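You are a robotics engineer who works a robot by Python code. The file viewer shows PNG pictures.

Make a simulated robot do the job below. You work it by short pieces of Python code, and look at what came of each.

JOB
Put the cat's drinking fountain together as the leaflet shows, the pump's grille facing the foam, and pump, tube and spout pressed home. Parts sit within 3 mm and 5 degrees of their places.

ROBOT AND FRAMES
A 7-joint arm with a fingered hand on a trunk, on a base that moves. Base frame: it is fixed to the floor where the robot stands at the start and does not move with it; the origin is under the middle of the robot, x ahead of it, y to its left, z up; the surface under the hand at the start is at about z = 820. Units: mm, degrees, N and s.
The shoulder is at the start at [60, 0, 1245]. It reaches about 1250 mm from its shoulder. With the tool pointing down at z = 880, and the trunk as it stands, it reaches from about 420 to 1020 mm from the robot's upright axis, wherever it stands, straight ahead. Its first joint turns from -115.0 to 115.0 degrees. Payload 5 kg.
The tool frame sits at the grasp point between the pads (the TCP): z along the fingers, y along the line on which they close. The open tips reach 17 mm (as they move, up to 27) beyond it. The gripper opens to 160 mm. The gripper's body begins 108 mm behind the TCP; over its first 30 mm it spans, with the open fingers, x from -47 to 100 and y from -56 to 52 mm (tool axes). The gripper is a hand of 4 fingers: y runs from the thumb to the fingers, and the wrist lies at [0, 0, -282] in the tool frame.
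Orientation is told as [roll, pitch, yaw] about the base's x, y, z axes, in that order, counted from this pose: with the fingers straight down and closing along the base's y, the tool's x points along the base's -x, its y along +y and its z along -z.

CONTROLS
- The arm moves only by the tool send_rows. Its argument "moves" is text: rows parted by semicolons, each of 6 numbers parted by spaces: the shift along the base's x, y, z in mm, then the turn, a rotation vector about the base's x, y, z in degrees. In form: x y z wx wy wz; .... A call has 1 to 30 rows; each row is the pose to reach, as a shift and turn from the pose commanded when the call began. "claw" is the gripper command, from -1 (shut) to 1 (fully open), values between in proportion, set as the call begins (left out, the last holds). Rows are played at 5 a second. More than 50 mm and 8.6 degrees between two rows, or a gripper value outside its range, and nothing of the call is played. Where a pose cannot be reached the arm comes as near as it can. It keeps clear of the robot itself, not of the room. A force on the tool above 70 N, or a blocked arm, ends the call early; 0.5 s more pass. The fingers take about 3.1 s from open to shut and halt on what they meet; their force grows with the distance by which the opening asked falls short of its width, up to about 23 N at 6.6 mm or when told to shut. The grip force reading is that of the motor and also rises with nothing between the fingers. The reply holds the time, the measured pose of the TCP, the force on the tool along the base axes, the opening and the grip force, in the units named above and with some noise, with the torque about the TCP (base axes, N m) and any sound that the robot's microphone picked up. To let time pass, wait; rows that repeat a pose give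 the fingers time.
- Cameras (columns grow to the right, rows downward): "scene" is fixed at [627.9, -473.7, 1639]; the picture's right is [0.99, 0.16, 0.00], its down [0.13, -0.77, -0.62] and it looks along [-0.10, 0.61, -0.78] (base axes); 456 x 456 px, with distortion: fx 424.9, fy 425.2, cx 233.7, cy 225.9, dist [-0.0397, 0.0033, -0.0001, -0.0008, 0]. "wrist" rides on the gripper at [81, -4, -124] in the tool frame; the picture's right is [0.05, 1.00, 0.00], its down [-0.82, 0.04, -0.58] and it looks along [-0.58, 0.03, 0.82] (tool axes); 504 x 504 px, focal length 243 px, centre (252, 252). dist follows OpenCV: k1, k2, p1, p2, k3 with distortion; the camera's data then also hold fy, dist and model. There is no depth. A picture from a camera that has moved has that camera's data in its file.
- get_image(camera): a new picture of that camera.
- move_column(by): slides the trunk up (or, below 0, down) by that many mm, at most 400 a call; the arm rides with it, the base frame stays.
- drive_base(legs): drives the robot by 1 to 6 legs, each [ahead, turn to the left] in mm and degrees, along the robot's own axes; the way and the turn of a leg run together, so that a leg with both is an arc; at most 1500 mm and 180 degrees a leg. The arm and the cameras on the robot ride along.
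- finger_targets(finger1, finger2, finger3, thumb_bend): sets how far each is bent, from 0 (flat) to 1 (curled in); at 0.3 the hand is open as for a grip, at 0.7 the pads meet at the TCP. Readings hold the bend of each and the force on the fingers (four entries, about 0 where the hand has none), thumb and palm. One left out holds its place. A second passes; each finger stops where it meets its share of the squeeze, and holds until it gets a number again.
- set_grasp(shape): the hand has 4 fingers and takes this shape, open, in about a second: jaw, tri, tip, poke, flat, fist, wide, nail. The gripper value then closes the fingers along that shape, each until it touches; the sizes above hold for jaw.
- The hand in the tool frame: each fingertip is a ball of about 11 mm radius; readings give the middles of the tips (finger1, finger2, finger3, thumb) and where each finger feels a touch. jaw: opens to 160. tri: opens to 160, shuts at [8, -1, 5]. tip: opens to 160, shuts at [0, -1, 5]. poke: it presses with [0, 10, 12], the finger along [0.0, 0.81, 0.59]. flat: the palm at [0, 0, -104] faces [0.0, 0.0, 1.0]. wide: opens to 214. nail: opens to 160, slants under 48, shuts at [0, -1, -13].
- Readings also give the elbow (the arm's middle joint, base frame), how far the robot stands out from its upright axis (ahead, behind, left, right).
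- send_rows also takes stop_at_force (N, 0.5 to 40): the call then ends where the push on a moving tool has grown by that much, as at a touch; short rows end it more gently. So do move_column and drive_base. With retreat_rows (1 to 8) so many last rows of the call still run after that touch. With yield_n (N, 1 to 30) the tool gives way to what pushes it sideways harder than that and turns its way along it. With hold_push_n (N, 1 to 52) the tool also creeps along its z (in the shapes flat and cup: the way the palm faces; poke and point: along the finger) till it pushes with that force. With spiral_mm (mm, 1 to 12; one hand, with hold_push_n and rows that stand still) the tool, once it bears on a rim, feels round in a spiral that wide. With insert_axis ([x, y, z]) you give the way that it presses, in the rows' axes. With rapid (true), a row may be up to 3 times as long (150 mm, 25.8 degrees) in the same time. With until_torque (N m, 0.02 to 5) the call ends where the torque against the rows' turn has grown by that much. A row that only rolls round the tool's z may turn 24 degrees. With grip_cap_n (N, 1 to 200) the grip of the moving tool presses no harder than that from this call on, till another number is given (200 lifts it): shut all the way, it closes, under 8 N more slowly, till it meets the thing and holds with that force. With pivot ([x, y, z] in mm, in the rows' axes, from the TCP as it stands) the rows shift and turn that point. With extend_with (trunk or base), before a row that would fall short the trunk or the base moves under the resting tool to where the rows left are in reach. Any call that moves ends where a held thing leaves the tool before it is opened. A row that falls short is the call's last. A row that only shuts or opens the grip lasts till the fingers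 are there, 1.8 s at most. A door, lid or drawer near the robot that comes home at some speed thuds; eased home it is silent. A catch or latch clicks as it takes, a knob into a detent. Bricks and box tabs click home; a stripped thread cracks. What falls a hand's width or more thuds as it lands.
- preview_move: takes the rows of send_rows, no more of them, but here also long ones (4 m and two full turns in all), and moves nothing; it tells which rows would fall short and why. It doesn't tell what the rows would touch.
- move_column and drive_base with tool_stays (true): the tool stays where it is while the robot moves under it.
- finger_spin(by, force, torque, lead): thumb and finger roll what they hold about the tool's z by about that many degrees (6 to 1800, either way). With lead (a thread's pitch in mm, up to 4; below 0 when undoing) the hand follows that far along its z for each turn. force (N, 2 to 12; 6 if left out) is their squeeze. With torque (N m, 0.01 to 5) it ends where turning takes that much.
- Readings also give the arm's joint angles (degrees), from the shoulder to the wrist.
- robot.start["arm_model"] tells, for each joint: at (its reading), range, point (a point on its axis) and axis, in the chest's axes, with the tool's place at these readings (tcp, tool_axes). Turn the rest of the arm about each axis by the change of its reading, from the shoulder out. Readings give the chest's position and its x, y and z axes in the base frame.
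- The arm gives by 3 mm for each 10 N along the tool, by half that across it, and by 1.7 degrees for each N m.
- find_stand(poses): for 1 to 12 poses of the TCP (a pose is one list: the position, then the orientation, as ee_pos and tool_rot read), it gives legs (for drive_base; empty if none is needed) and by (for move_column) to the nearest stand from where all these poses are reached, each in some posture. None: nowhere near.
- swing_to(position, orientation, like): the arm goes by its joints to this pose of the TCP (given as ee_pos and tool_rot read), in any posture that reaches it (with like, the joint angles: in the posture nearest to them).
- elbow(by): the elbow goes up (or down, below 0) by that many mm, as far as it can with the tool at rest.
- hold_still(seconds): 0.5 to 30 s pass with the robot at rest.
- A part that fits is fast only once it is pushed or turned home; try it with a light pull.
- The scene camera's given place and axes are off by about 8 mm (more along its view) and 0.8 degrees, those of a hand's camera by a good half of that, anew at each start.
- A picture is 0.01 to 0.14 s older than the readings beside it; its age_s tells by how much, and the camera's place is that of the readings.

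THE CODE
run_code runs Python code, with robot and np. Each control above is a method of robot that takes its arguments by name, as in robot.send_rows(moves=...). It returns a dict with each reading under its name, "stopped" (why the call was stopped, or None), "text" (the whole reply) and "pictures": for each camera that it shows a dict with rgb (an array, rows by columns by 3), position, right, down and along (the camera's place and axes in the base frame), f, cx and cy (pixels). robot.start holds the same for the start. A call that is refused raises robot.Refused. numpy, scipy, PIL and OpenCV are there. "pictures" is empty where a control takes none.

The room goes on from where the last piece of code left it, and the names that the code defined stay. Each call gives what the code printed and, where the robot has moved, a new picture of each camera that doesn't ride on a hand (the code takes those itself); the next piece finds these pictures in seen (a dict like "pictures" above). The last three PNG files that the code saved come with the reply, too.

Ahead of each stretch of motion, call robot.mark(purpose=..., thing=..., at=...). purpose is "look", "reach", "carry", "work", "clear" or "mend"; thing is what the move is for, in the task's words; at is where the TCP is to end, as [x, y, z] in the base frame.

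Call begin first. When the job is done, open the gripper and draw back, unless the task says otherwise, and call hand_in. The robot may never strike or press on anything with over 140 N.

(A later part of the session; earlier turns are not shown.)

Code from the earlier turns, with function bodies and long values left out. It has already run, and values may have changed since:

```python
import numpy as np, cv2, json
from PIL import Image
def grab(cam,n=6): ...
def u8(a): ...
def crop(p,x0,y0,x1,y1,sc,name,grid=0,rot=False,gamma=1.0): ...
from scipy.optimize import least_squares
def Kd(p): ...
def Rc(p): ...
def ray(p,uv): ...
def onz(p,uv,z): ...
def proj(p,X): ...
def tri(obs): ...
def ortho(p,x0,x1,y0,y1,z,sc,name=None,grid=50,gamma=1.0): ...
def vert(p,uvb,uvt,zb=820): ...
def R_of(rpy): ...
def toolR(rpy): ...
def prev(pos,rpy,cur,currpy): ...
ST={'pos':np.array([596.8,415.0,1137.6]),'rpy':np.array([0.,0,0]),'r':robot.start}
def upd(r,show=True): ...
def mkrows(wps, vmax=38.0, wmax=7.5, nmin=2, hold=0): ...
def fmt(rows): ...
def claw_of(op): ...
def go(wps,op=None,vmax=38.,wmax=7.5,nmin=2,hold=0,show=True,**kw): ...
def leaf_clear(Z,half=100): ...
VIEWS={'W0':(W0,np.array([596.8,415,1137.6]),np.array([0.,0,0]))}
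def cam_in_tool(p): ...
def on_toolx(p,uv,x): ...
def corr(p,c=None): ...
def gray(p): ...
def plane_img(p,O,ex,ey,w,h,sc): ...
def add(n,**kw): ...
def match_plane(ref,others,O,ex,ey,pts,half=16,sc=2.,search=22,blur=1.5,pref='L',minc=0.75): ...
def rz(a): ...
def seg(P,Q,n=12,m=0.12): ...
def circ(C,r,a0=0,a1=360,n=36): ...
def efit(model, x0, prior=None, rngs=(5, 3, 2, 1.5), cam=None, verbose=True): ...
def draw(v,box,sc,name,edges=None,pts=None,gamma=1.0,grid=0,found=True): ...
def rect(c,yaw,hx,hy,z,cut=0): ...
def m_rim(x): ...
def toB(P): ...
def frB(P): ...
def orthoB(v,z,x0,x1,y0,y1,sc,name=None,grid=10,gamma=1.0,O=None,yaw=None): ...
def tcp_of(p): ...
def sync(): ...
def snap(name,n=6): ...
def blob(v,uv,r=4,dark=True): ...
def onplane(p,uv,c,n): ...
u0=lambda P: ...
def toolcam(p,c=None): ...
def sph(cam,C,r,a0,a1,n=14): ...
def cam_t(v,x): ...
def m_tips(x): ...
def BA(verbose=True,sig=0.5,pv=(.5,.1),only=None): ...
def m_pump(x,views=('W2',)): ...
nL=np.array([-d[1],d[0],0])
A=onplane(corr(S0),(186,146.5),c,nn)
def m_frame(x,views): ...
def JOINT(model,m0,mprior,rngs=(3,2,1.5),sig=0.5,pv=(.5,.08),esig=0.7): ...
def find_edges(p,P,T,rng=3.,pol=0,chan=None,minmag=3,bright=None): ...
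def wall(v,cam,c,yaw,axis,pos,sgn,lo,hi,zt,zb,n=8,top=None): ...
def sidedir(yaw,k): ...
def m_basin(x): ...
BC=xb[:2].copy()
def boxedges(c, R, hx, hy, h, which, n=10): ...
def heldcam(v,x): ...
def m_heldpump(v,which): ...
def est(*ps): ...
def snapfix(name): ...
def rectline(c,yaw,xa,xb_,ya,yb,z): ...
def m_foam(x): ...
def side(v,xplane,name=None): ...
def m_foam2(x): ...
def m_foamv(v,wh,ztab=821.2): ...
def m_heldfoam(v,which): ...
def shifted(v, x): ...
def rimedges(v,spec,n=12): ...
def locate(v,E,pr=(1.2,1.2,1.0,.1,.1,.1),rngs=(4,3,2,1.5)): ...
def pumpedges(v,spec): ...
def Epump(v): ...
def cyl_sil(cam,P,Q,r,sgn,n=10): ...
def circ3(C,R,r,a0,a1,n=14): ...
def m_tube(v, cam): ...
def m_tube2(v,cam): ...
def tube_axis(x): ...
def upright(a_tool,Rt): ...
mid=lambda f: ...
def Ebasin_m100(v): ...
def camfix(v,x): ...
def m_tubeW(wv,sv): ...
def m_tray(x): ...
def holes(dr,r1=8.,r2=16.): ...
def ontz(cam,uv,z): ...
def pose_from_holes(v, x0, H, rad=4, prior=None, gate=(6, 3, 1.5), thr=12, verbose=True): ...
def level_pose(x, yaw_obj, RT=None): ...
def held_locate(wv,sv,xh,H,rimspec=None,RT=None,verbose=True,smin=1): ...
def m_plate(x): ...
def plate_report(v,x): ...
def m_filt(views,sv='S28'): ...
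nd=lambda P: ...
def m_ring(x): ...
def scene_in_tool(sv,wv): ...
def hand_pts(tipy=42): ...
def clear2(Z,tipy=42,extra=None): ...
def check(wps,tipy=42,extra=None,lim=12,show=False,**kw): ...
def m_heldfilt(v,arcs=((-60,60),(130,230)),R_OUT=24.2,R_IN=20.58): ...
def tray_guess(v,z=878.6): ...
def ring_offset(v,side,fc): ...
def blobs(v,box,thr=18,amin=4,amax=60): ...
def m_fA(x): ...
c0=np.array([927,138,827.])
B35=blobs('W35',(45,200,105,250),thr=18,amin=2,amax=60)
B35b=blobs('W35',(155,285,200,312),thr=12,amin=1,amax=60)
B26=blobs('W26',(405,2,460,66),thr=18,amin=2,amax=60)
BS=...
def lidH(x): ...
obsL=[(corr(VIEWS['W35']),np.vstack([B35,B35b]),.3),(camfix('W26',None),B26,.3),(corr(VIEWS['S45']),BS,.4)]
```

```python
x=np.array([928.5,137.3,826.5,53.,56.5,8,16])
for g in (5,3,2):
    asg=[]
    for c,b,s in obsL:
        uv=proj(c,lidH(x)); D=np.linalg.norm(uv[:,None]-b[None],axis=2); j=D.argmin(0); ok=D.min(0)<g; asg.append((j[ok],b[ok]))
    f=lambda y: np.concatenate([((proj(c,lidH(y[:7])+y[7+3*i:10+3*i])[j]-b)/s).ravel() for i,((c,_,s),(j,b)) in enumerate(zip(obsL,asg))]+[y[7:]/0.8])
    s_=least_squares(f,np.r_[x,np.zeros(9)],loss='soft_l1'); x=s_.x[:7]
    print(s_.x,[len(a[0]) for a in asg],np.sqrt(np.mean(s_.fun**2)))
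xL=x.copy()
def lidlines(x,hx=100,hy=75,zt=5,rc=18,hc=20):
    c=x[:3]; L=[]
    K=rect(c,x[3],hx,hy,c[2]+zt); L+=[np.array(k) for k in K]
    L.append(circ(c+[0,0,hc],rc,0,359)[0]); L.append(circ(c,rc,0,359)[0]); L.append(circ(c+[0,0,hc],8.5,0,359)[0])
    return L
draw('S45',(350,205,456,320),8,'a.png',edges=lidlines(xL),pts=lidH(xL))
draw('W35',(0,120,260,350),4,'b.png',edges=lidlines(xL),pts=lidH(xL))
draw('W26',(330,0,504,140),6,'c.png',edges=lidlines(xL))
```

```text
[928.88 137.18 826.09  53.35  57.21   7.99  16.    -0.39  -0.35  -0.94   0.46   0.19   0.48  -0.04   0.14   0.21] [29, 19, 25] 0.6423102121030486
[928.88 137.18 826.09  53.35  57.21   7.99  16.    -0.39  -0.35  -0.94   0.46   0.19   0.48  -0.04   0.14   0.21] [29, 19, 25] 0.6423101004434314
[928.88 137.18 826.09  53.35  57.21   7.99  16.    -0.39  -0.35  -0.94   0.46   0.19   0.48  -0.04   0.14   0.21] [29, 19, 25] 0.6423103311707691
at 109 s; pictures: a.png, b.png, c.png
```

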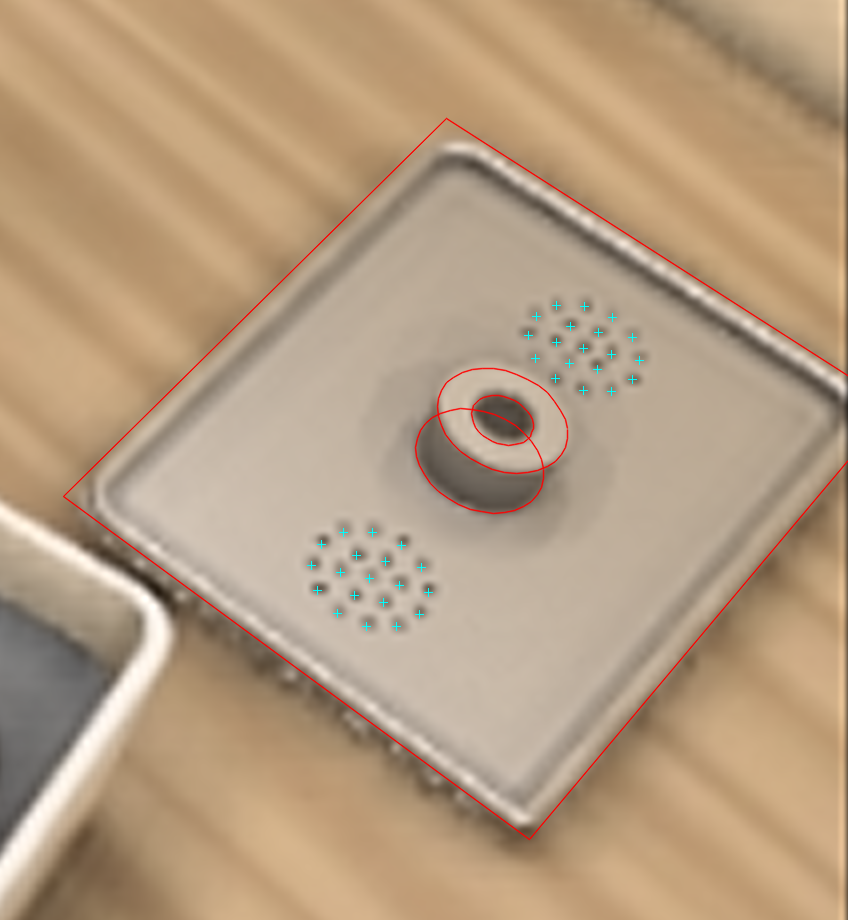

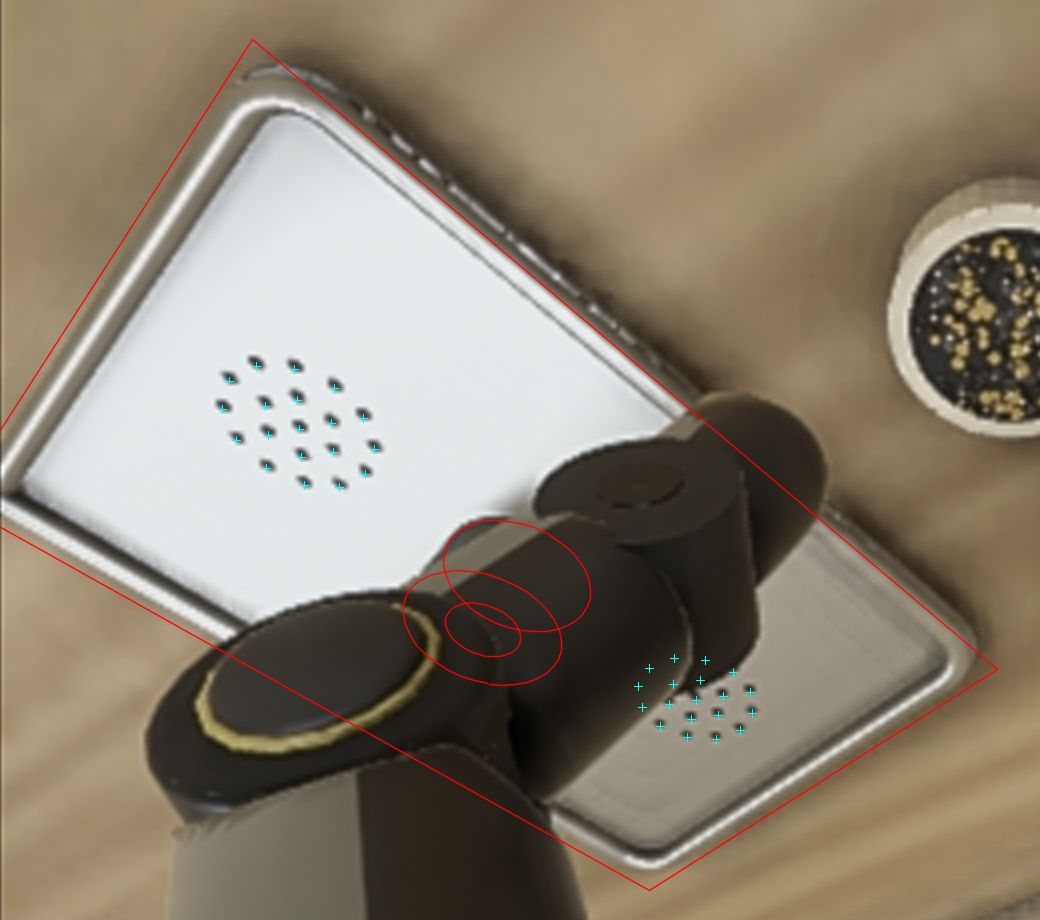

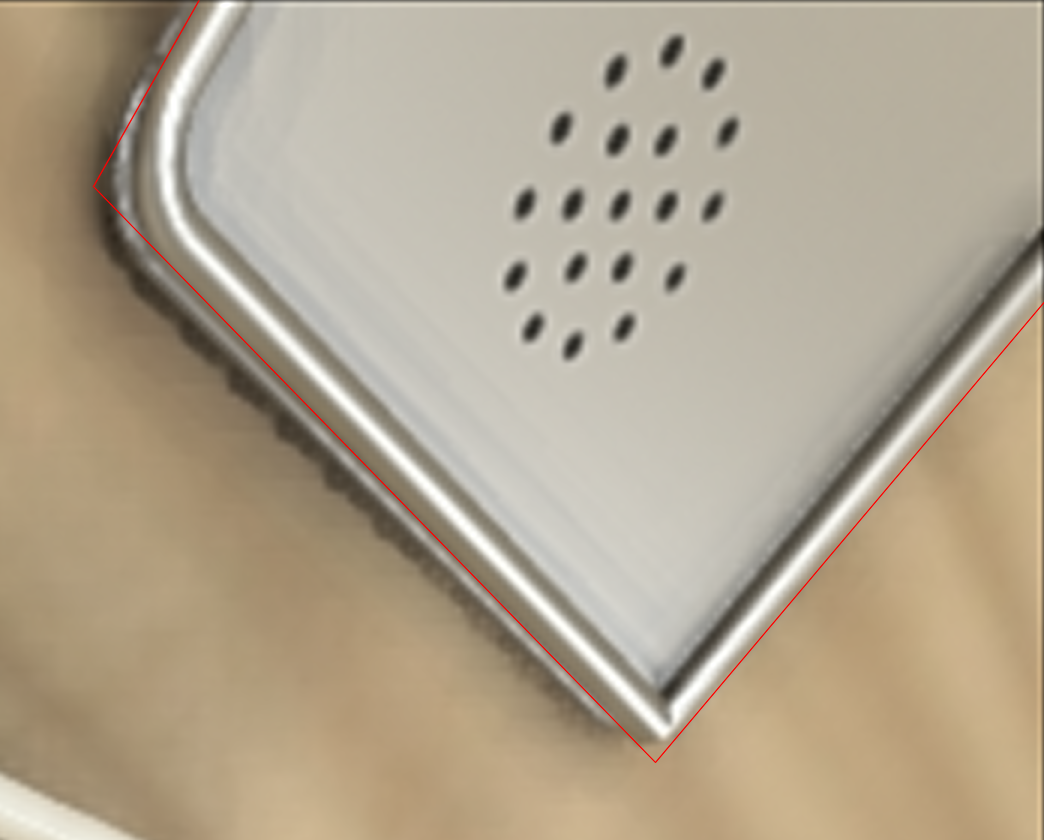

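```python
def m_col(x):
    c=np.array([x[0],x[1],x[2]]); b=np.array([x[0],x[1],xL[2]+0.0])
    return [('S45',circ(c,x[3],-190,-10,14)),('S45',circ(c,x[4],0,360,20)),('S45',circ(b,x[3],-190,-40,14))]
xc=efit(m_col,[928.9,137.2,846,18,8.5],rngs=(2,1.5,1.2))
draw('S45',(395,240,430,275),24,'a.png')
# which hand pictures show the leaflet best
Lc=np.array([430,400,900.])
for k,v in VIEWS.items():
    if k[0]=='W':
        p=corr(v); u=proj(p,Lc); d=(Lc-p['position'])@p['along']
        if d>0 and 0<u[0]<504 and 0<u[1]<504: print(k,u.round(0),round(d))
crop(VIEWS['S41'],180,100,300,220,8,'b.png',gamma=1.3)
```

```text
fit [928.9  137.18 847.78  17.87   8.16] 
 sd [0.37 0.66 0.81 0.37 0.28] medres px 0.05 n 48
W16 [104. 434.] 392
W17 [ 85. 482.] 346
W18 [ 82. 486.] 340
W19 [ 84. 486.] 343
W20 [ 85. 485.] 344
W21 [ 85. 479.] 348
at 109 s; pictures: a.png, b.png
```

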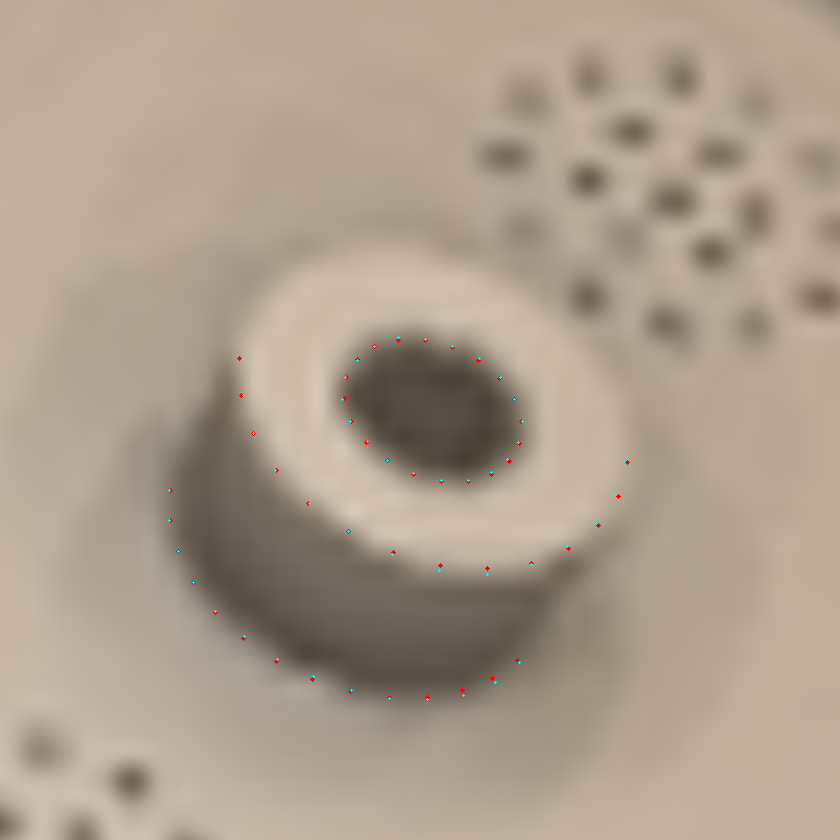

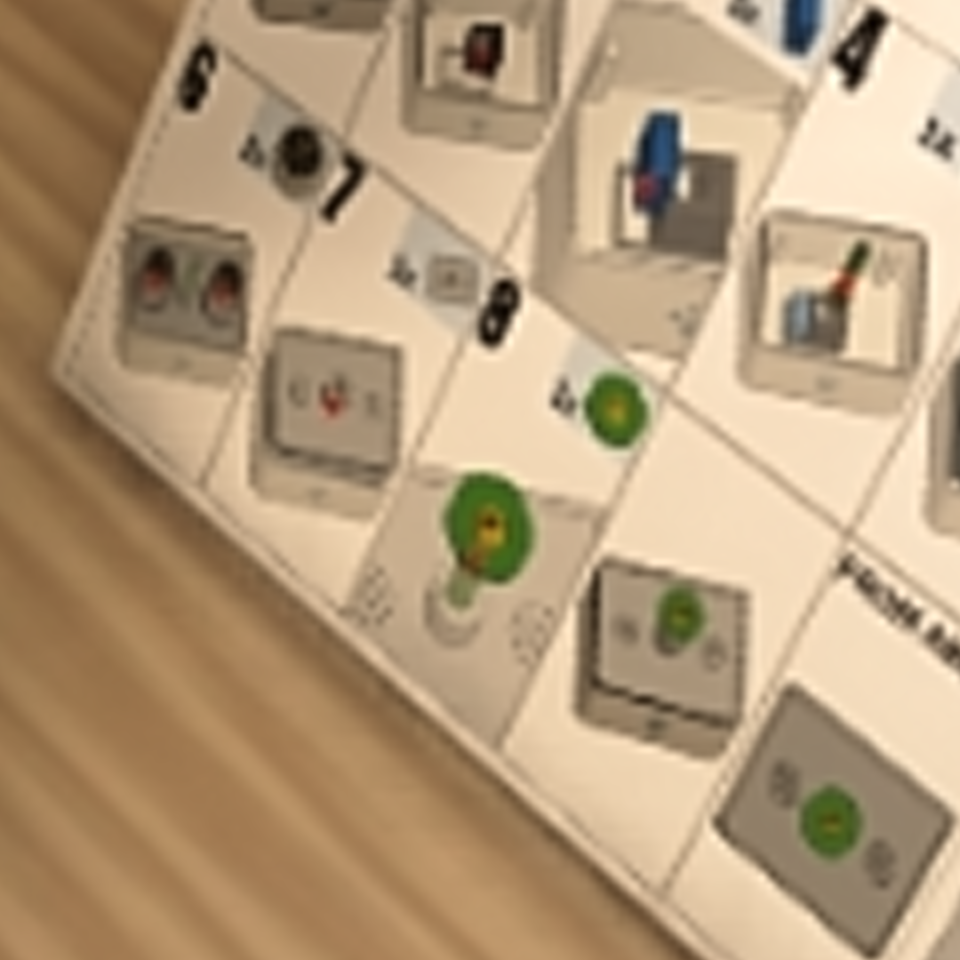

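```python
ST['yaw']=-42.4
LC=np.array([928.9,137.2]); LY=xL[3]
p0=ST['pos'].copy()
wps=[([p0[0],p0[1],935],[0,0,-42.4]),([p0[0]+2,p0[1]+2,975],[0,0,-41]),([690,50,1000],[0,0,-28]),([820,105,985],[0,0,18]),([915,133,925],[0,0,49]),([LC[0],LC[1],875],[0,0,LY])]
check(wps,tipy=42,show=True,vmax=34)
for k in ['W29','W30','W31','W32','W33','W34']: print(k,VIEWS[k]['tcp'],VIEWS[k]['rpy'],VIEWS[k].get('fix'))
print(VIEWS['W30']['tips'])
```

```text
Traceback (most recent call last):
  File "code89", line 5, in <module>
    check(wps,tipy=42,show=True,vmax=34)
    ~~~~~^^^^^^^^^^^^^^^^^^^^^^^^^^^^^^^
  File "code68", line 24, in check
    rows,Z=mkrows(wps,**kw); C=clear2(Z,tipy,extra)
                               ~~~~~~^^^^^^^^^^^^^^
  File "code68", line 19, in clear2
    a=(pts-A)@d; h=pts[:,2]-824; m=(pts-A)@nL
      ~~~~~~~^~
ValueError: matmul: Input operand 1 does not have enough dimensions (has 0, gufunc core with signature (n?,k),(k,m?)->(n?,m?) requires 1)
at 109 s; pictures: none, as the robot has not moved
```

```python
d=np.array([nL[1],-nL[0],0.]); print(d,(np.array([642,167,826])-A)@d)
check(wps,tipy=42,show=True,vmax=34)
for k_ in ['W29','W30','W31','W32','W33','W34']: print(k_,VIEWS[k_]['tcp'],VIEWS[k_]['rpy'],VIEWS[k_].get('fix'))
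print(VIEWS['W30']['tips'])
```

```text
[ 0.75 -0.66  0.  ] 415.6412196255622
[[ 650.   27.  911.    0.   -0.  -42.   93.  386.]
 [ 650.   27.  936.    0.    0.  -42.  104.  386.]
 [ 651.   28.  969.    0.    0.  -41.  117.  384.]
 [ 668.   38.  993.    0.    0.  -35.  117.  362.]
 [ 690.   50. 1000.    0.    0.  -28.  109.  335.]
 [ 711.   60. 1000.    0.    0.  -21.  101.  312.]
 [ 732.   70.  998.    0.    0.  -13.   95.  290.]
 [ 752.   79.  996.    0.    0.   -6.   92.  271.]
 [ 773.   87.  993.    0.    0.    1.   90.  253.]
 [ 793.   95.  990.    0.    0.    9.   89.  237.]
 [ 815.  103.  986.    0.    0.   16.   92.  222.]
 [ 837.  110.  980.    0.    0.   24.   98.  208.]
 [ 859.  117.  971.    0.    0.   31.  108.  195.]
 [ 882.  124.  958.    0.    0.   38.  122.  175.]
 [ 904.  130.  939.    0.    0.   46.  139.  155.]
 [ 921.  135.  911.    0.    0.   51.  155.  140.]
 [ 927.  137.  887.    0.    0.   53.  163.  135.]
 [ 929.  137.  875.    0.    0.   53.  166.  133.]]
18 rows; clearance leaflet, wall [ 89.37 133.06] every row is in reach
W29 [376.02 231.19 846.25] [  3.17   0.25 -45.43] None
W30 [375.93 229.45 848.05] [  3.05   0.23 -45.45] None
W31 [702.28  -0.23 991.45] [  3.55   0.44 -29.03] [-0.6  -0.44  0.79 -0.02 -0.04 -0.03]
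W32 [701.45   0.01 985.03] [ -0.04   0.98 -28.74] [ 0.52  0.58  1.26 -0.   -0.02 -0.02]
W33 [702.38   0.2  935.01] [  0.     1.07 -28.8 ] [-0.53  0.3  -0.16  0.01  0.02  0.09]
W34 [702.89   0.89 900.33] [ -0.05   0.98 -29.3 ] [-0.6   0.31  0.28  0.01  0.04  0.03]
[[ 29.4  33.3   6.3]
 [ -0.1  24.    6.9]
 [-30.   34.1   5.7]
 [ -0.5 -24.5   4.8]]
at 109 s; pictures: scene
```

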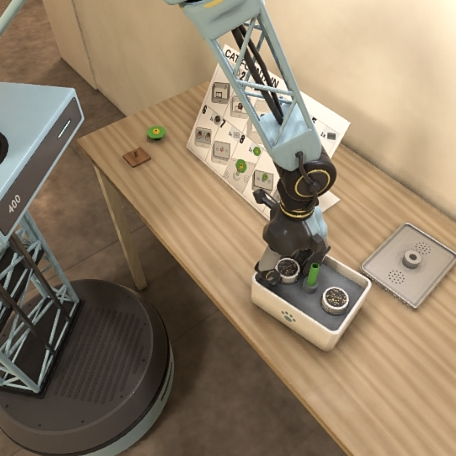

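```python
robot.mark(purpose='clear',thing='second filter',at=[650,28,975])
r=upd(robot.finger_targets(finger2=0.56,thumb_bend=0.563))
ST['yaw']=-42.4
assert np.linalg.norm(r['force'])<4 if 'force' in r else True
print([k for k in r.keys()])
```

```text
stopped: None
time_s: 110.1
ee_pos: [650.2, 27.2, 898.9]
tool_rot: [0.0, -0.3, -42.4]
wrist_force: [0.6, -0.1, 0.4]
mean force: [-0.11, 0.01, 1.08]
ft_torque: [-0.01, 0.01, 0.0]
opening: 62.8
gripper_force: 0.0
bend: [0.6, 0.56, 0.6, 0.55]
finger forces: [0.0, 0.1, 0.1, 0.0, 0.0, 0.1]
fingertips: [[30.6, 30.5, 6.8], [-0.7, 39.1, 5.7], [-30.2, 31.5, 7.1], [-0.2, -40.9, 3.5]]
joint angles: [8.5, 43.0, 13.9, 114.6, -23.5, 24.8, -24.3]
elbow: [429.0, -45.2, 1583.3]
chest position: [-0.3, 0.9, 1245.2]
['stopped', 'text', 'time_s', 'ee_pos', 'tool_rot', 'wrist_force', 'mean force', 'ft_torque', 'opening', 'gripper_force', 'shape', 'bend', 'finger forces', 'fingertips', 'joint angles', 'elbow', 'trunk travel left (down, up)', 'robot x, y, heading', 'stands out', 'chest position', 'chest axes', 'pictures']
at 110 s; pictures: scene
```

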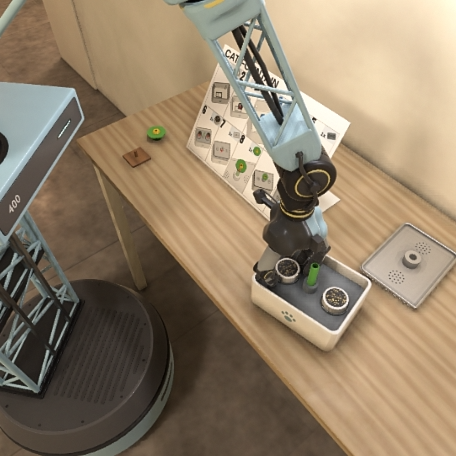

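```python
ST['pos']=np.array([650.0,27.2,899.0])
p0=ST['pos'].copy()
wps=[([p0[0],p0[1],935],[0,0,-42.4]),([p0[0]+2,p0[1]+2,975],[0,0,-41]),([690,50,1000],[0,0,-28]),([820,105,985],[0,0,18]),([915,133,925],[0,0,49]),([LC[0],LC[1],875],[0,0,LY])]
robot.mark(purpose='reach',thing='lid',at=[LC[0],LC[1],847])
r=go(wps,vmax=34)
snap('W46'); snapfix('W46'); VIEWS['S46']=grab('scene',8)
draw('W46',(0,0,504,504),2,'a.png',edges=lidlines(xL,hc=21.7),pts=lidH(xL))
crop(VIEWS['S46'],240,235,390,365,6,'b.png')
```

```text
stopped: None
time_s: 114.2
ee_pos: [929.6, 138.3, 875.7]
tool_rot: [0.2, 0.2, 53.4]
wrist_force: [-0.2, 0.0, 1.1]
ft_torque: [-0.03, -0.01, -0.02]
opening: 62.4
gripper_force: 0.1
bend: [0.6, 0.56, 0.6, 0.56]
finger forces: [0.0, 0.0, 0.1, 0.0, 0.0, 0.1]
fingertips: [[30.6, 30.5, 6.8], [-0.7, 39.1, 5.7], [-30.2, 31.5, 7.1], [-0.2, -40.9, 3.5]]
joint angles: [7.3, 73.6, 37.5, 56.9, -41.8, 61.4, -115.0]
elbow: [547.3, -36.8, 1352.6]
joints allow a turn about the tool's z of: [320.0, -60.0]
chest position: [0.3, 0.8, 1243.6]
W46 tcp [929.59 137.85 877.32] [ 0.21  0.14 53.45]
est [929.6  138.07 876.51] [ 0.21  0.17 53.43]
at 114 s; pictures: scene, a.png, b.png
```

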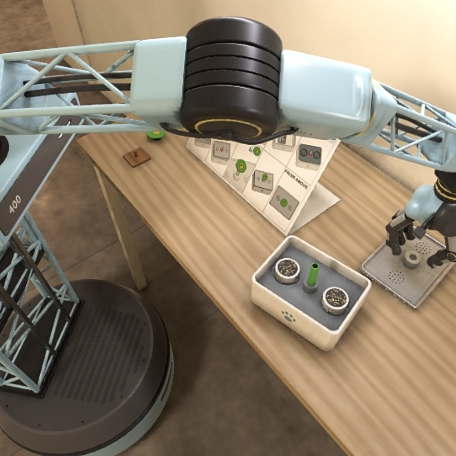

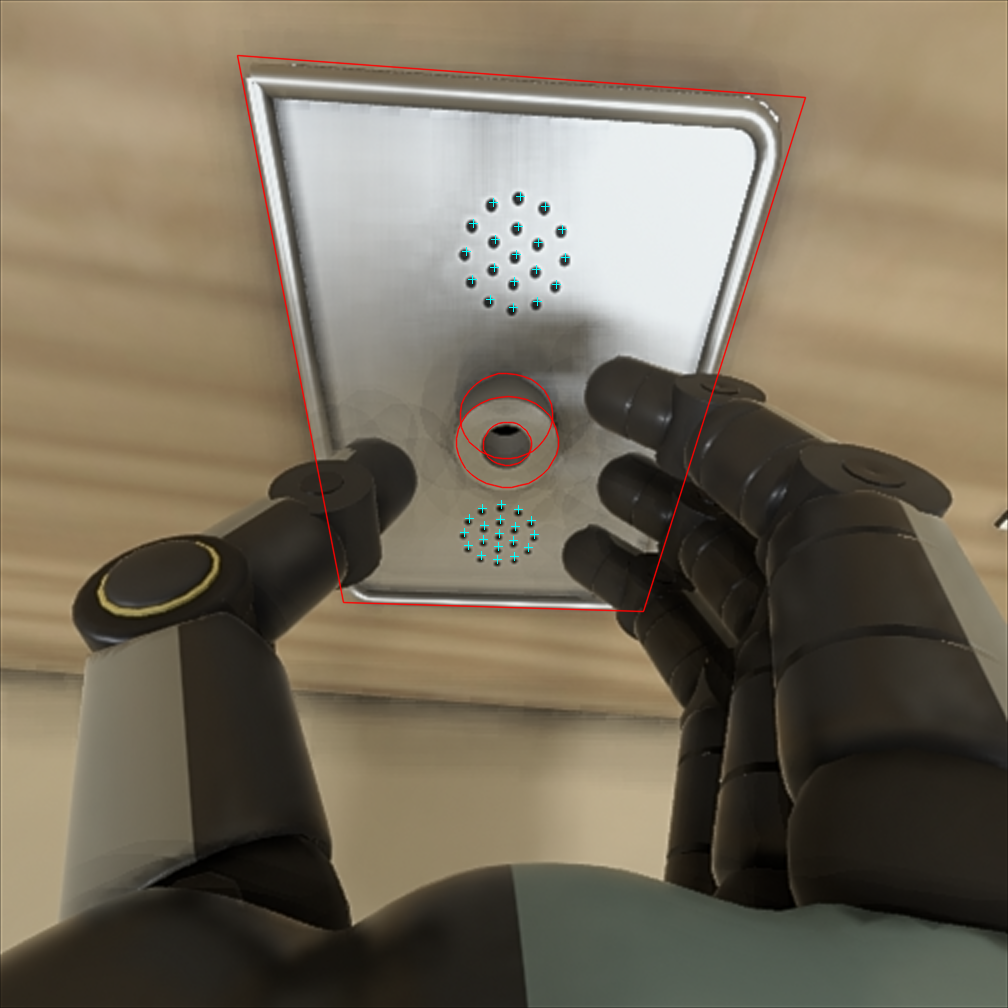

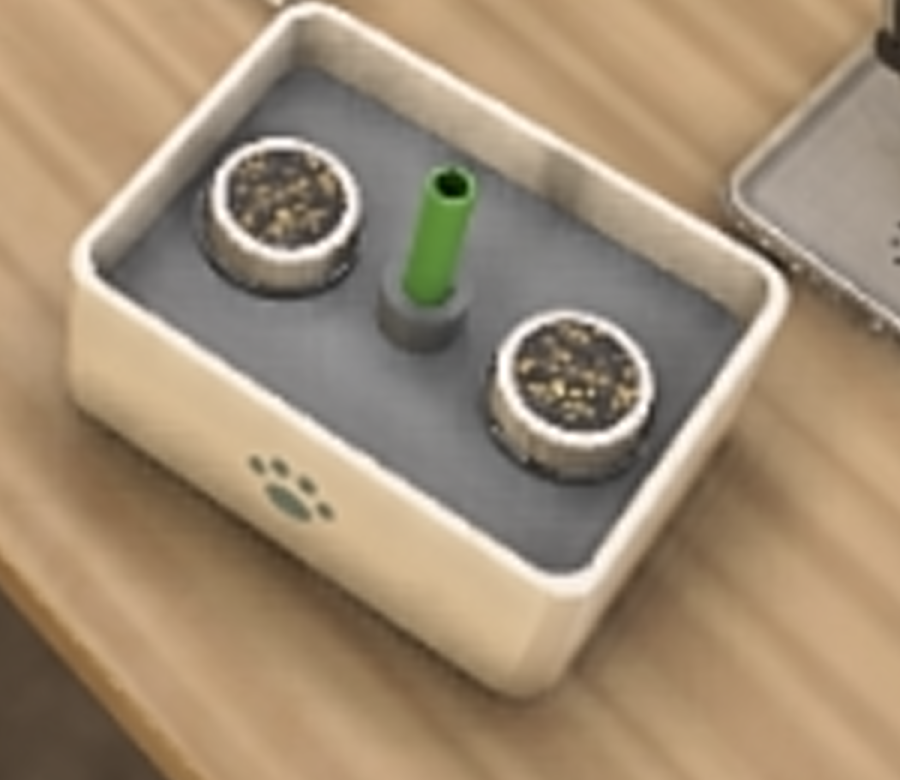

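```python
def m_f2(x):
    return [('S46',circ(frB([x[0],x[1],x[2]]),x[3],0,360,24)),('S46',circ(frB([x[4],x[5],x[2]]),x[3],0,360,24))]
xf_=efit(m_f2,[-57.2,.6,899,24.2,57.2,0],prior=[3,3,.5,1,3,3],rngs=(1.5,1.2,1))
HL=np.c_[holes(57.2),np.zeros(38)]
Rt=toolR(VIEWS['W46']['rpy']); x0=np.r_[Rt.T@(xL[:3]-VIEWS['W46']['tcp']),0,0,0]; print(x0)
xh46=pose_from_holes('W46',x0,HL)
crop(VIEWS['W46'],100,15,420,110,3.5,'a.png')
# leaflet rectified from scene S46
def rectify(v,a0,a1,u0,u1,sc=4):
    aa,uu=np.meshgrid(np.arange(a0,a1,1/sc),np.arange(u1,u0,-1/sc))
    P=A+aa[...,None]*d+uu[...,None]*(0.5*nL+np.array([0,0,.866]))
    uv=proj(corr(VIEWS[v]),P.reshape(-1,3)).reshape(aa.shape+(2,)).astype(np.float32)
    return u8(cv2.remap(VIEWS[v]['rgb'].astype(np.float32),uv[...,0],uv[...,1],cv2.INTER_CUBIC))
Pq=A+375*d+70*(0.5*nL+np.array([0,0,.866]))
for k_,v_ in VIEWS.items():
    if k_[0]=='W':
        p_=corr(v_); u_=proj(p_,Pq); d_=(Pq-p_['position'])@p_['along']
        if d_>0 and 0<u_[0]<504 and 0<u_[1]<504: print(k_,u_.round(0),round(d_))
Image.fromarray(rectify('S46',150,420,-5,160)).save('b.png')
```

```text
fit [-58.82   1.35 898.99  23.1   58.48  -1.86] 
 sd [0.42 0.57 0.5  0.21 0.42 0.52] medres px 0.24 n 48
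[ 0.85 -0.01 51.23  0.    0.    0.  ]
holes 38 pose [ 0.28 -0.41 49.01  0.09  0.22  0.04] sd [0.04 0.02 0.17 0.29 0.12 0.02] res px 0.04
W0 [121. 170.] 368
W1 [265. 248.] 287
W2 [257. 298.] 217
W3 [258. 374.] 165
W4 [259. 373.] 164
W16 [ 93. 322.] 251
W17 [ 58. 374.] 207
W18 [ 53. 379.] 202
W19 [ 56. 379.] 204
W20 [ 57. 378.] 204
W21 [ 59. 371.] 208
W28 [394. 373.] 286
W29 [425. 432.] 238
W30 [426. 429.] 238
at 114 s; pictures: a.png, b.png
```

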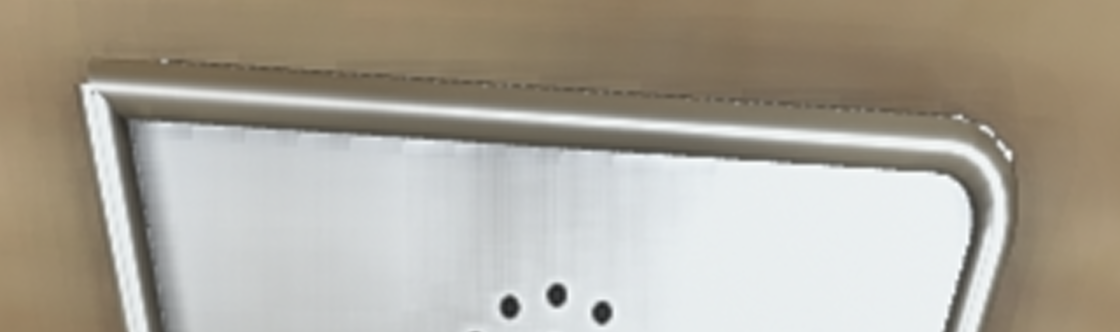

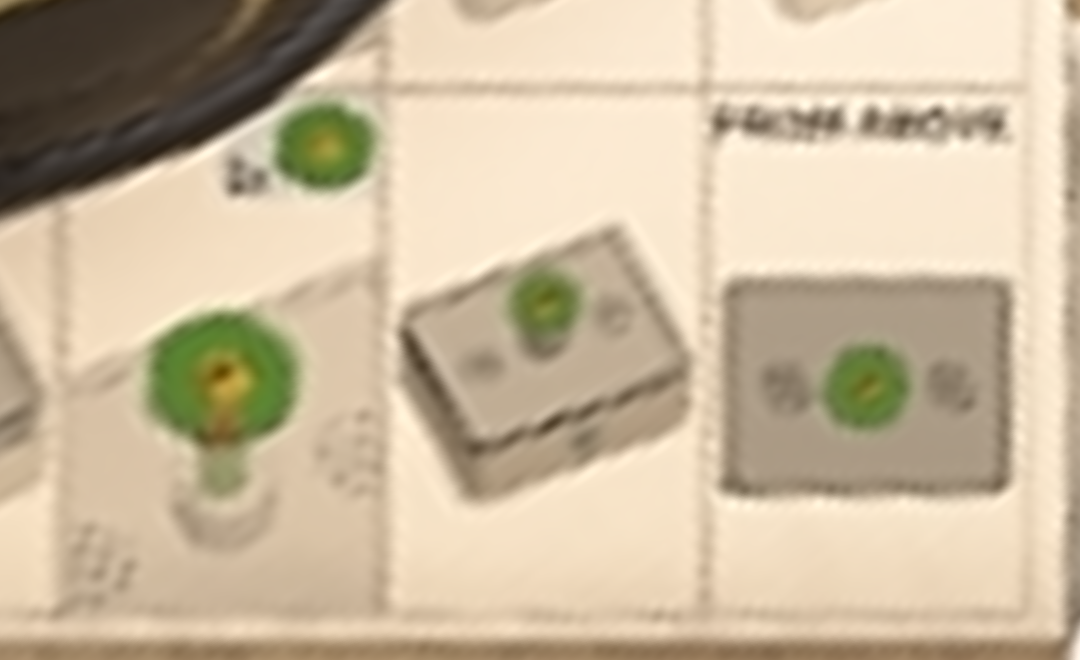

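```python
draw('S46',(268,250,356,322),11,'a.png')
Image.fromarray(np.vstack([rectify('W2',235,420,0,150,5),rectify('W1',235,420,0,150,5)])).save('b.png')
```

```text
at 114 s; pictures: a.png, b.png
```

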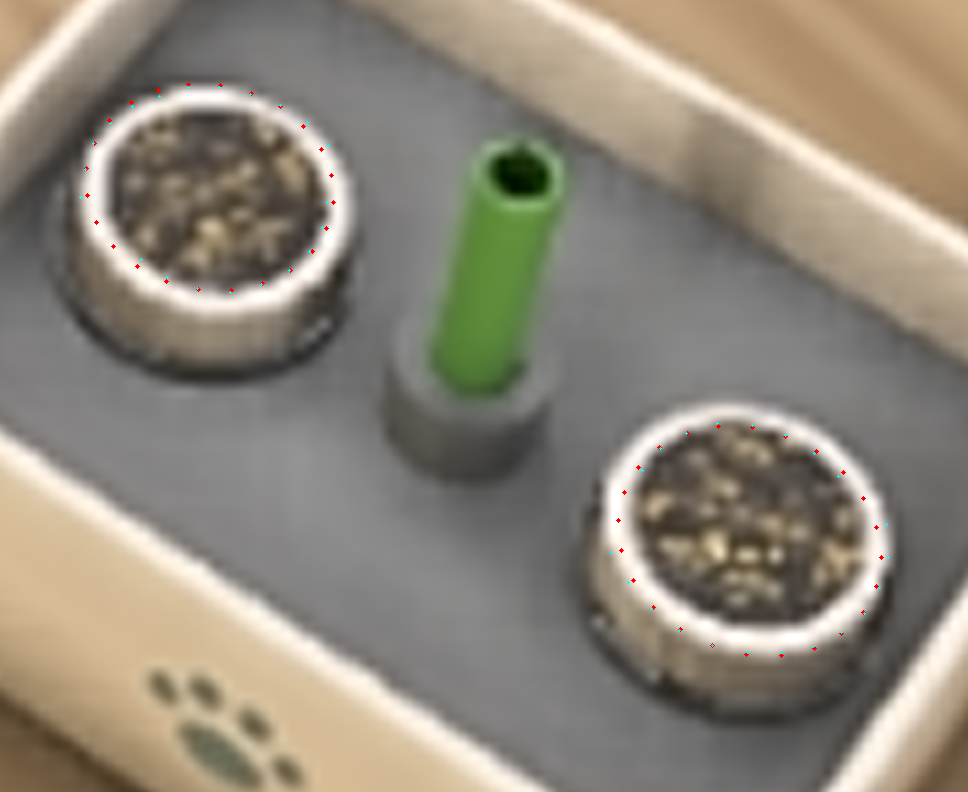

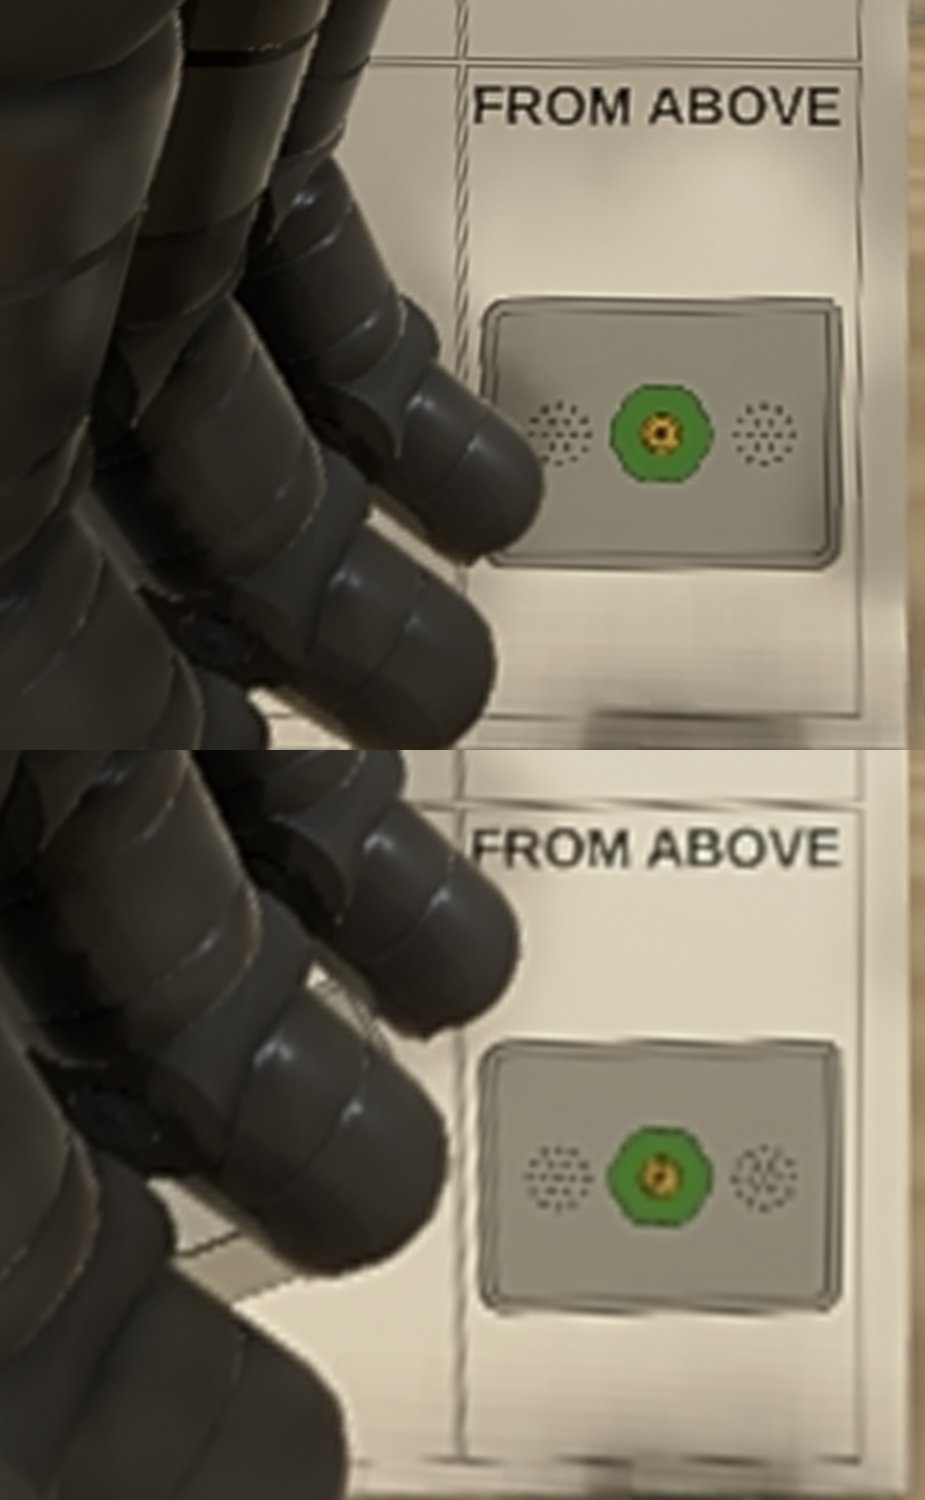

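```python
def m_f2(x):
    E=[]
    for c in (frB([x[0],x[1],x[2]]),frB([x[3],x[4],x[5]])):
        P,T=circ(c,20.58-x[6],0,360,24); E.append(('S46',(P,T),{'bright':(P-c)/20.6}))
        P,T=circ(c,24.2+x[6],-10,190,16); E.append(('S46',(P,T),{'bright':-(P-c)/24}))
    return E
xf_=efit(m_f2,[-57.2,.6,899,57.2,0,899,0],prior=[3,3,.3,3,3,.3,1],rngs=(1.5,1.2,1))
draw('S46',(268,250,356,322),11,'a.png')
for yw in (LY+97.85,):
    wps=[([LC[0],LC[1],900],LY+3),([880,108,975],LY+30),([780,50,1000],LY+70),([BC[0],BC[1],992],yw)]
    rows,Z=mkrows(wps); print(len(rows)); print(robot.preview_move(moves=fmt(rows))['text'])
print([(j['at'],j['range']) for j in robot.start['arm_model']['joints']] if 'joints' in robot.start['arm_model'] else robot.start['arm_model'])
```

```text
fit [-56.53  -0.04 899.01  56.64   0.49 899.03   0.32] 
 sd [0.27 0.34 0.3  0.25 0.33 0.3  0.14] medres px 0.12 n 87
16
would fall short: row 14, 15, 16 (row 14: joint 7 at its end (1 is at the shoulder); short by 20.0 mm and 6.0 degrees; another posture of the arm reaches the last pose; with extend_with the robot looks for a place from which the rows are in reach)
fingertips at the last pose, as now bent (base frame): [[711.0, -41.0, 984.0], [681.0, -34.0, 985.0], [658.0, -13.0, 984.0], [719.0, 36.0, 987.0]]
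{'at': [-16.01, 32.33, 29.73, 97.19, -18.78, 55.49, -37.32], 'range': [[-112.0, 112.0], [-18.0, 155.0], [-147.0, 147.0], [2.0, 147.0], [-164.0, 164.0], [-115.0, 115.0], [-172.0, 172.0]], 'point': [[59.9, -0.2, -99.9], [59.9, -0.3, 0.1], [136.9, 21.8, 126.6], [341.0, 102.6, 401.9], [439.8, 209.3, 352.1], [596.4, 414.6, 174.6], [596.4, 414.6, 104.6]], 'axis': [[0.0001, 0.0002, -1.0], [-0.2758, 0.9612, 0.0002], [0.5139, 0.1473, 0.8451], [-0.6423, 0.719, 0.2653], [0.4997, 0.6554, -0.5664], [-0.7952, 0.6063, -0.0001], [0.0002, 0.0002, -1.0]], 'slides': [False, False, False, False, False, False, False], 'tcp': [596.5, 414.7, -107.1], 'tool_axes': [[-1.0, 0.0, -0.0002], [0.0, 1.0, 0.0002], [0.0002, 0.0002, -1.0]]}
at 114 s; pictures: scene, a.png
```

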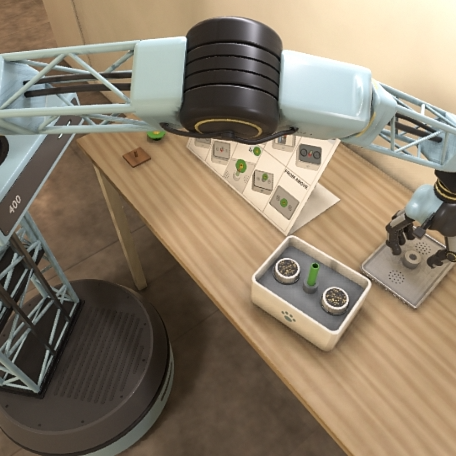

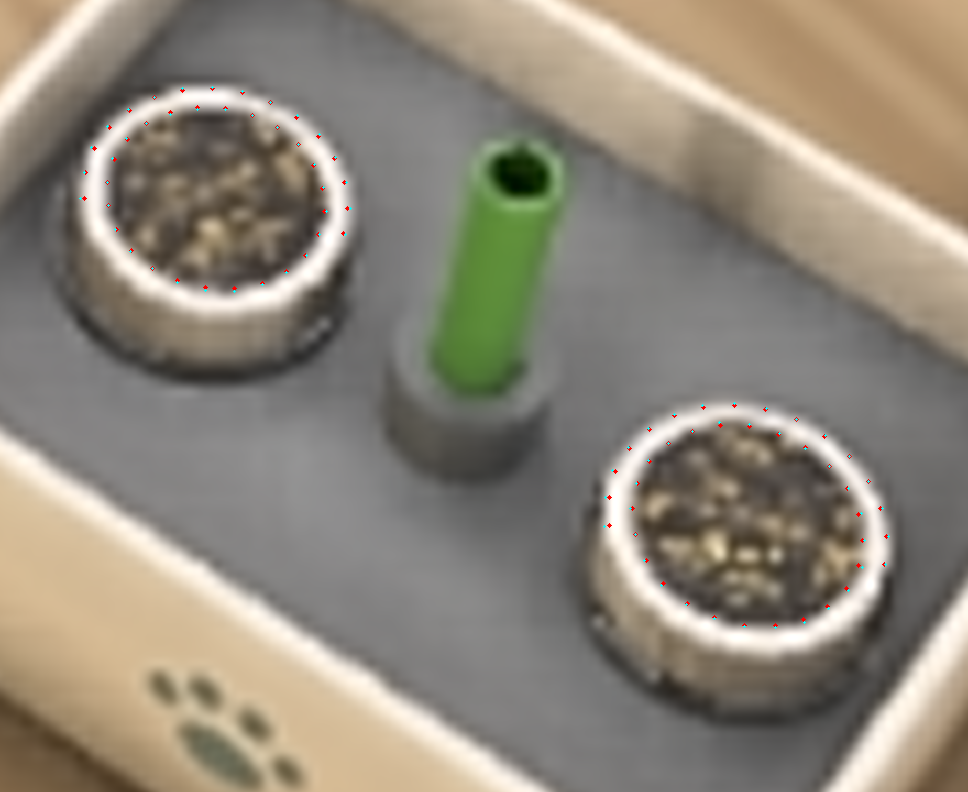

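```python
robot.mark(purpose='reach',thing='lid',at=[929.1,137.6,848.3])
tgt=ST['pos']+np.array([-0.4,-0.5,-28.2])
r=go([(tgt,[0.1,0.1,LY])],vmax=8,stop_at_force=4)
snap('W47'); snapfix('W47')
xh47=pose_from_holes('W47',np.r_[0,-0.4,21,0,0,0],HL)
Image.fromarray(u8(VIEWS['W47']['rgb'])).resize((1008,1008),Image.BICUBIC).save('a.png')
```

```text
stopped: None
time_s: 115.9
ee_pos: [928.3, 136.7, 846.1]
tool_rot: [0.2, 0.2, 53.4]
wrist_force: [0.1, -0.1, 0.0]
ft_torque: [0.04, -0.01, -0.02]
opening: 62.4
gripper_force: 0.1
bend: [0.6, 0.56, 0.6, 0.56]
finger forces: [0.0, 0.0, 0.0, 0.0, 0.1, 0.1]
fingertips: [[30.6, 30.5, 6.8], [-0.7, 39.1, 5.7], [-30.2, 31.5, 7.1], [-0.2, -40.9, 3.5]]
joint angles: [6.9, 75.6, 36.7, 56.2, -42.1, 59.8, -115.1]
elbow: [552.2, -33.2, 1335.7]
joints allow a turn about the tool's z of: [320.0, -60.0]
chest position: [0.4, 1.1, 1243.6]
W47 tcp [928.42 137.05 847.04] [ 0.23  0.19 53.42]
est [928.36 136.88 846.57] [ 0.22  0.2  53.41]
holes 38 pose [-0.67 -0.06 20.52  0.1   0.19  0.09] sd [0.04 0.02 0.13 0.23 0.09 0.02] res px 0.04
at 116 s; pictures: scene, a.png
```

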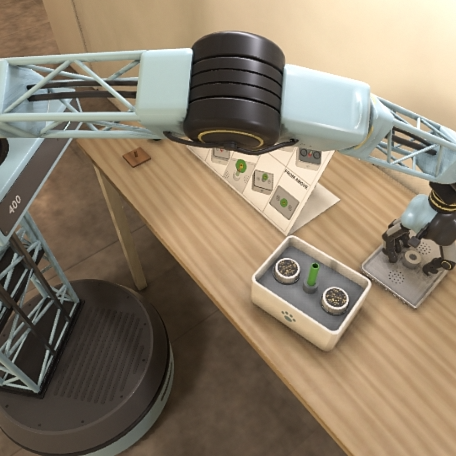

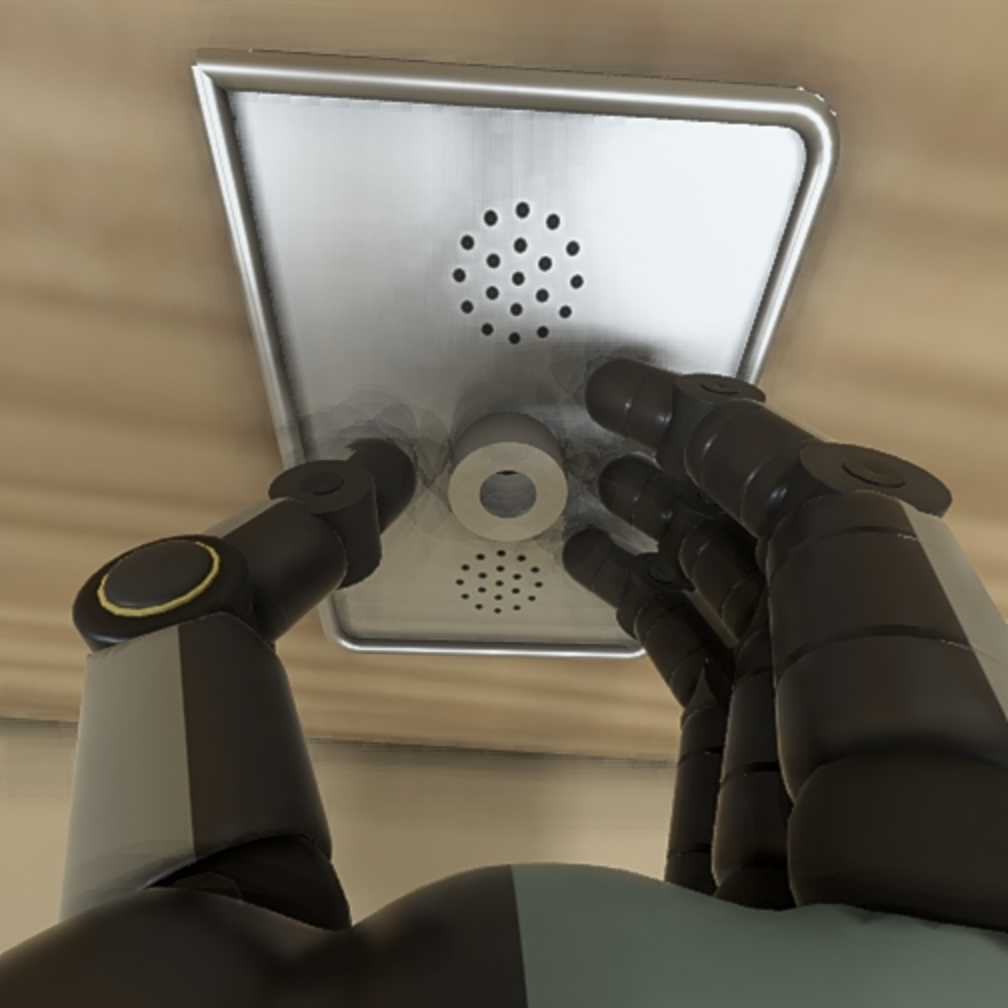

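```python
r=upd(robot.finger_targets(finger2=0.631,thumb_bend=0.628))
snap('W48'); snapfix('W48')
xh48=pose_from_holes('W48',xh47,HL)
Image.fromarray(u8(VIEWS['W48']['rgb'])).resize((1008,1008),Image.BICUBIC).save('a.png')
```

```text
stopped: None
time_s: 117.2
ee_pos: [928.3, 136.6, 846.5]
tool_rot: [0.1, 0.2, 53.4]
wrist_force: [-0.8, -0.6, 0.3]
mean force: [-0.18, -0.03, 0.0]
ft_torque: [-0.03, -0.03, 0.0]
opening: 51.5
gripper_force: 5.0
bend: [0.6, 0.62, 0.6, 0.63]
finger forces: [0.0, 4.9, 0.0, 0.1, 4.7, 0.0]
fingertips: [[30.6, 30.5, 6.8], [-0.1, 26.9, 6.6], [-30.2, 31.5, 7.1], [0.0, -29.1, 5.0]]
touch: [-, [-0.3, 18.6, 6.9], -, [0.2, -17.6, 4.9]]
joint angles: [6.9, 75.5, 36.7, 56.3, -42.1, 59.7, -115.0]
elbow: [552.2, -33.2, 1335.7]
chest position: [0.3, 1.0, 1243.6]
W48 tcp [928.41 136.96 847.48] [ 0.2   0.17 53.42]
est [928.36 136.78 846.99] [ 0.15  0.18 53.41]
holes 38 pose [-0.75  0.01 21.01  0.04  0.15  0.09] sd [0.04 0.02 0.13 0.23 0.09 0.02] res px 0.05
at 117 s; pictures: scene, a.png
```

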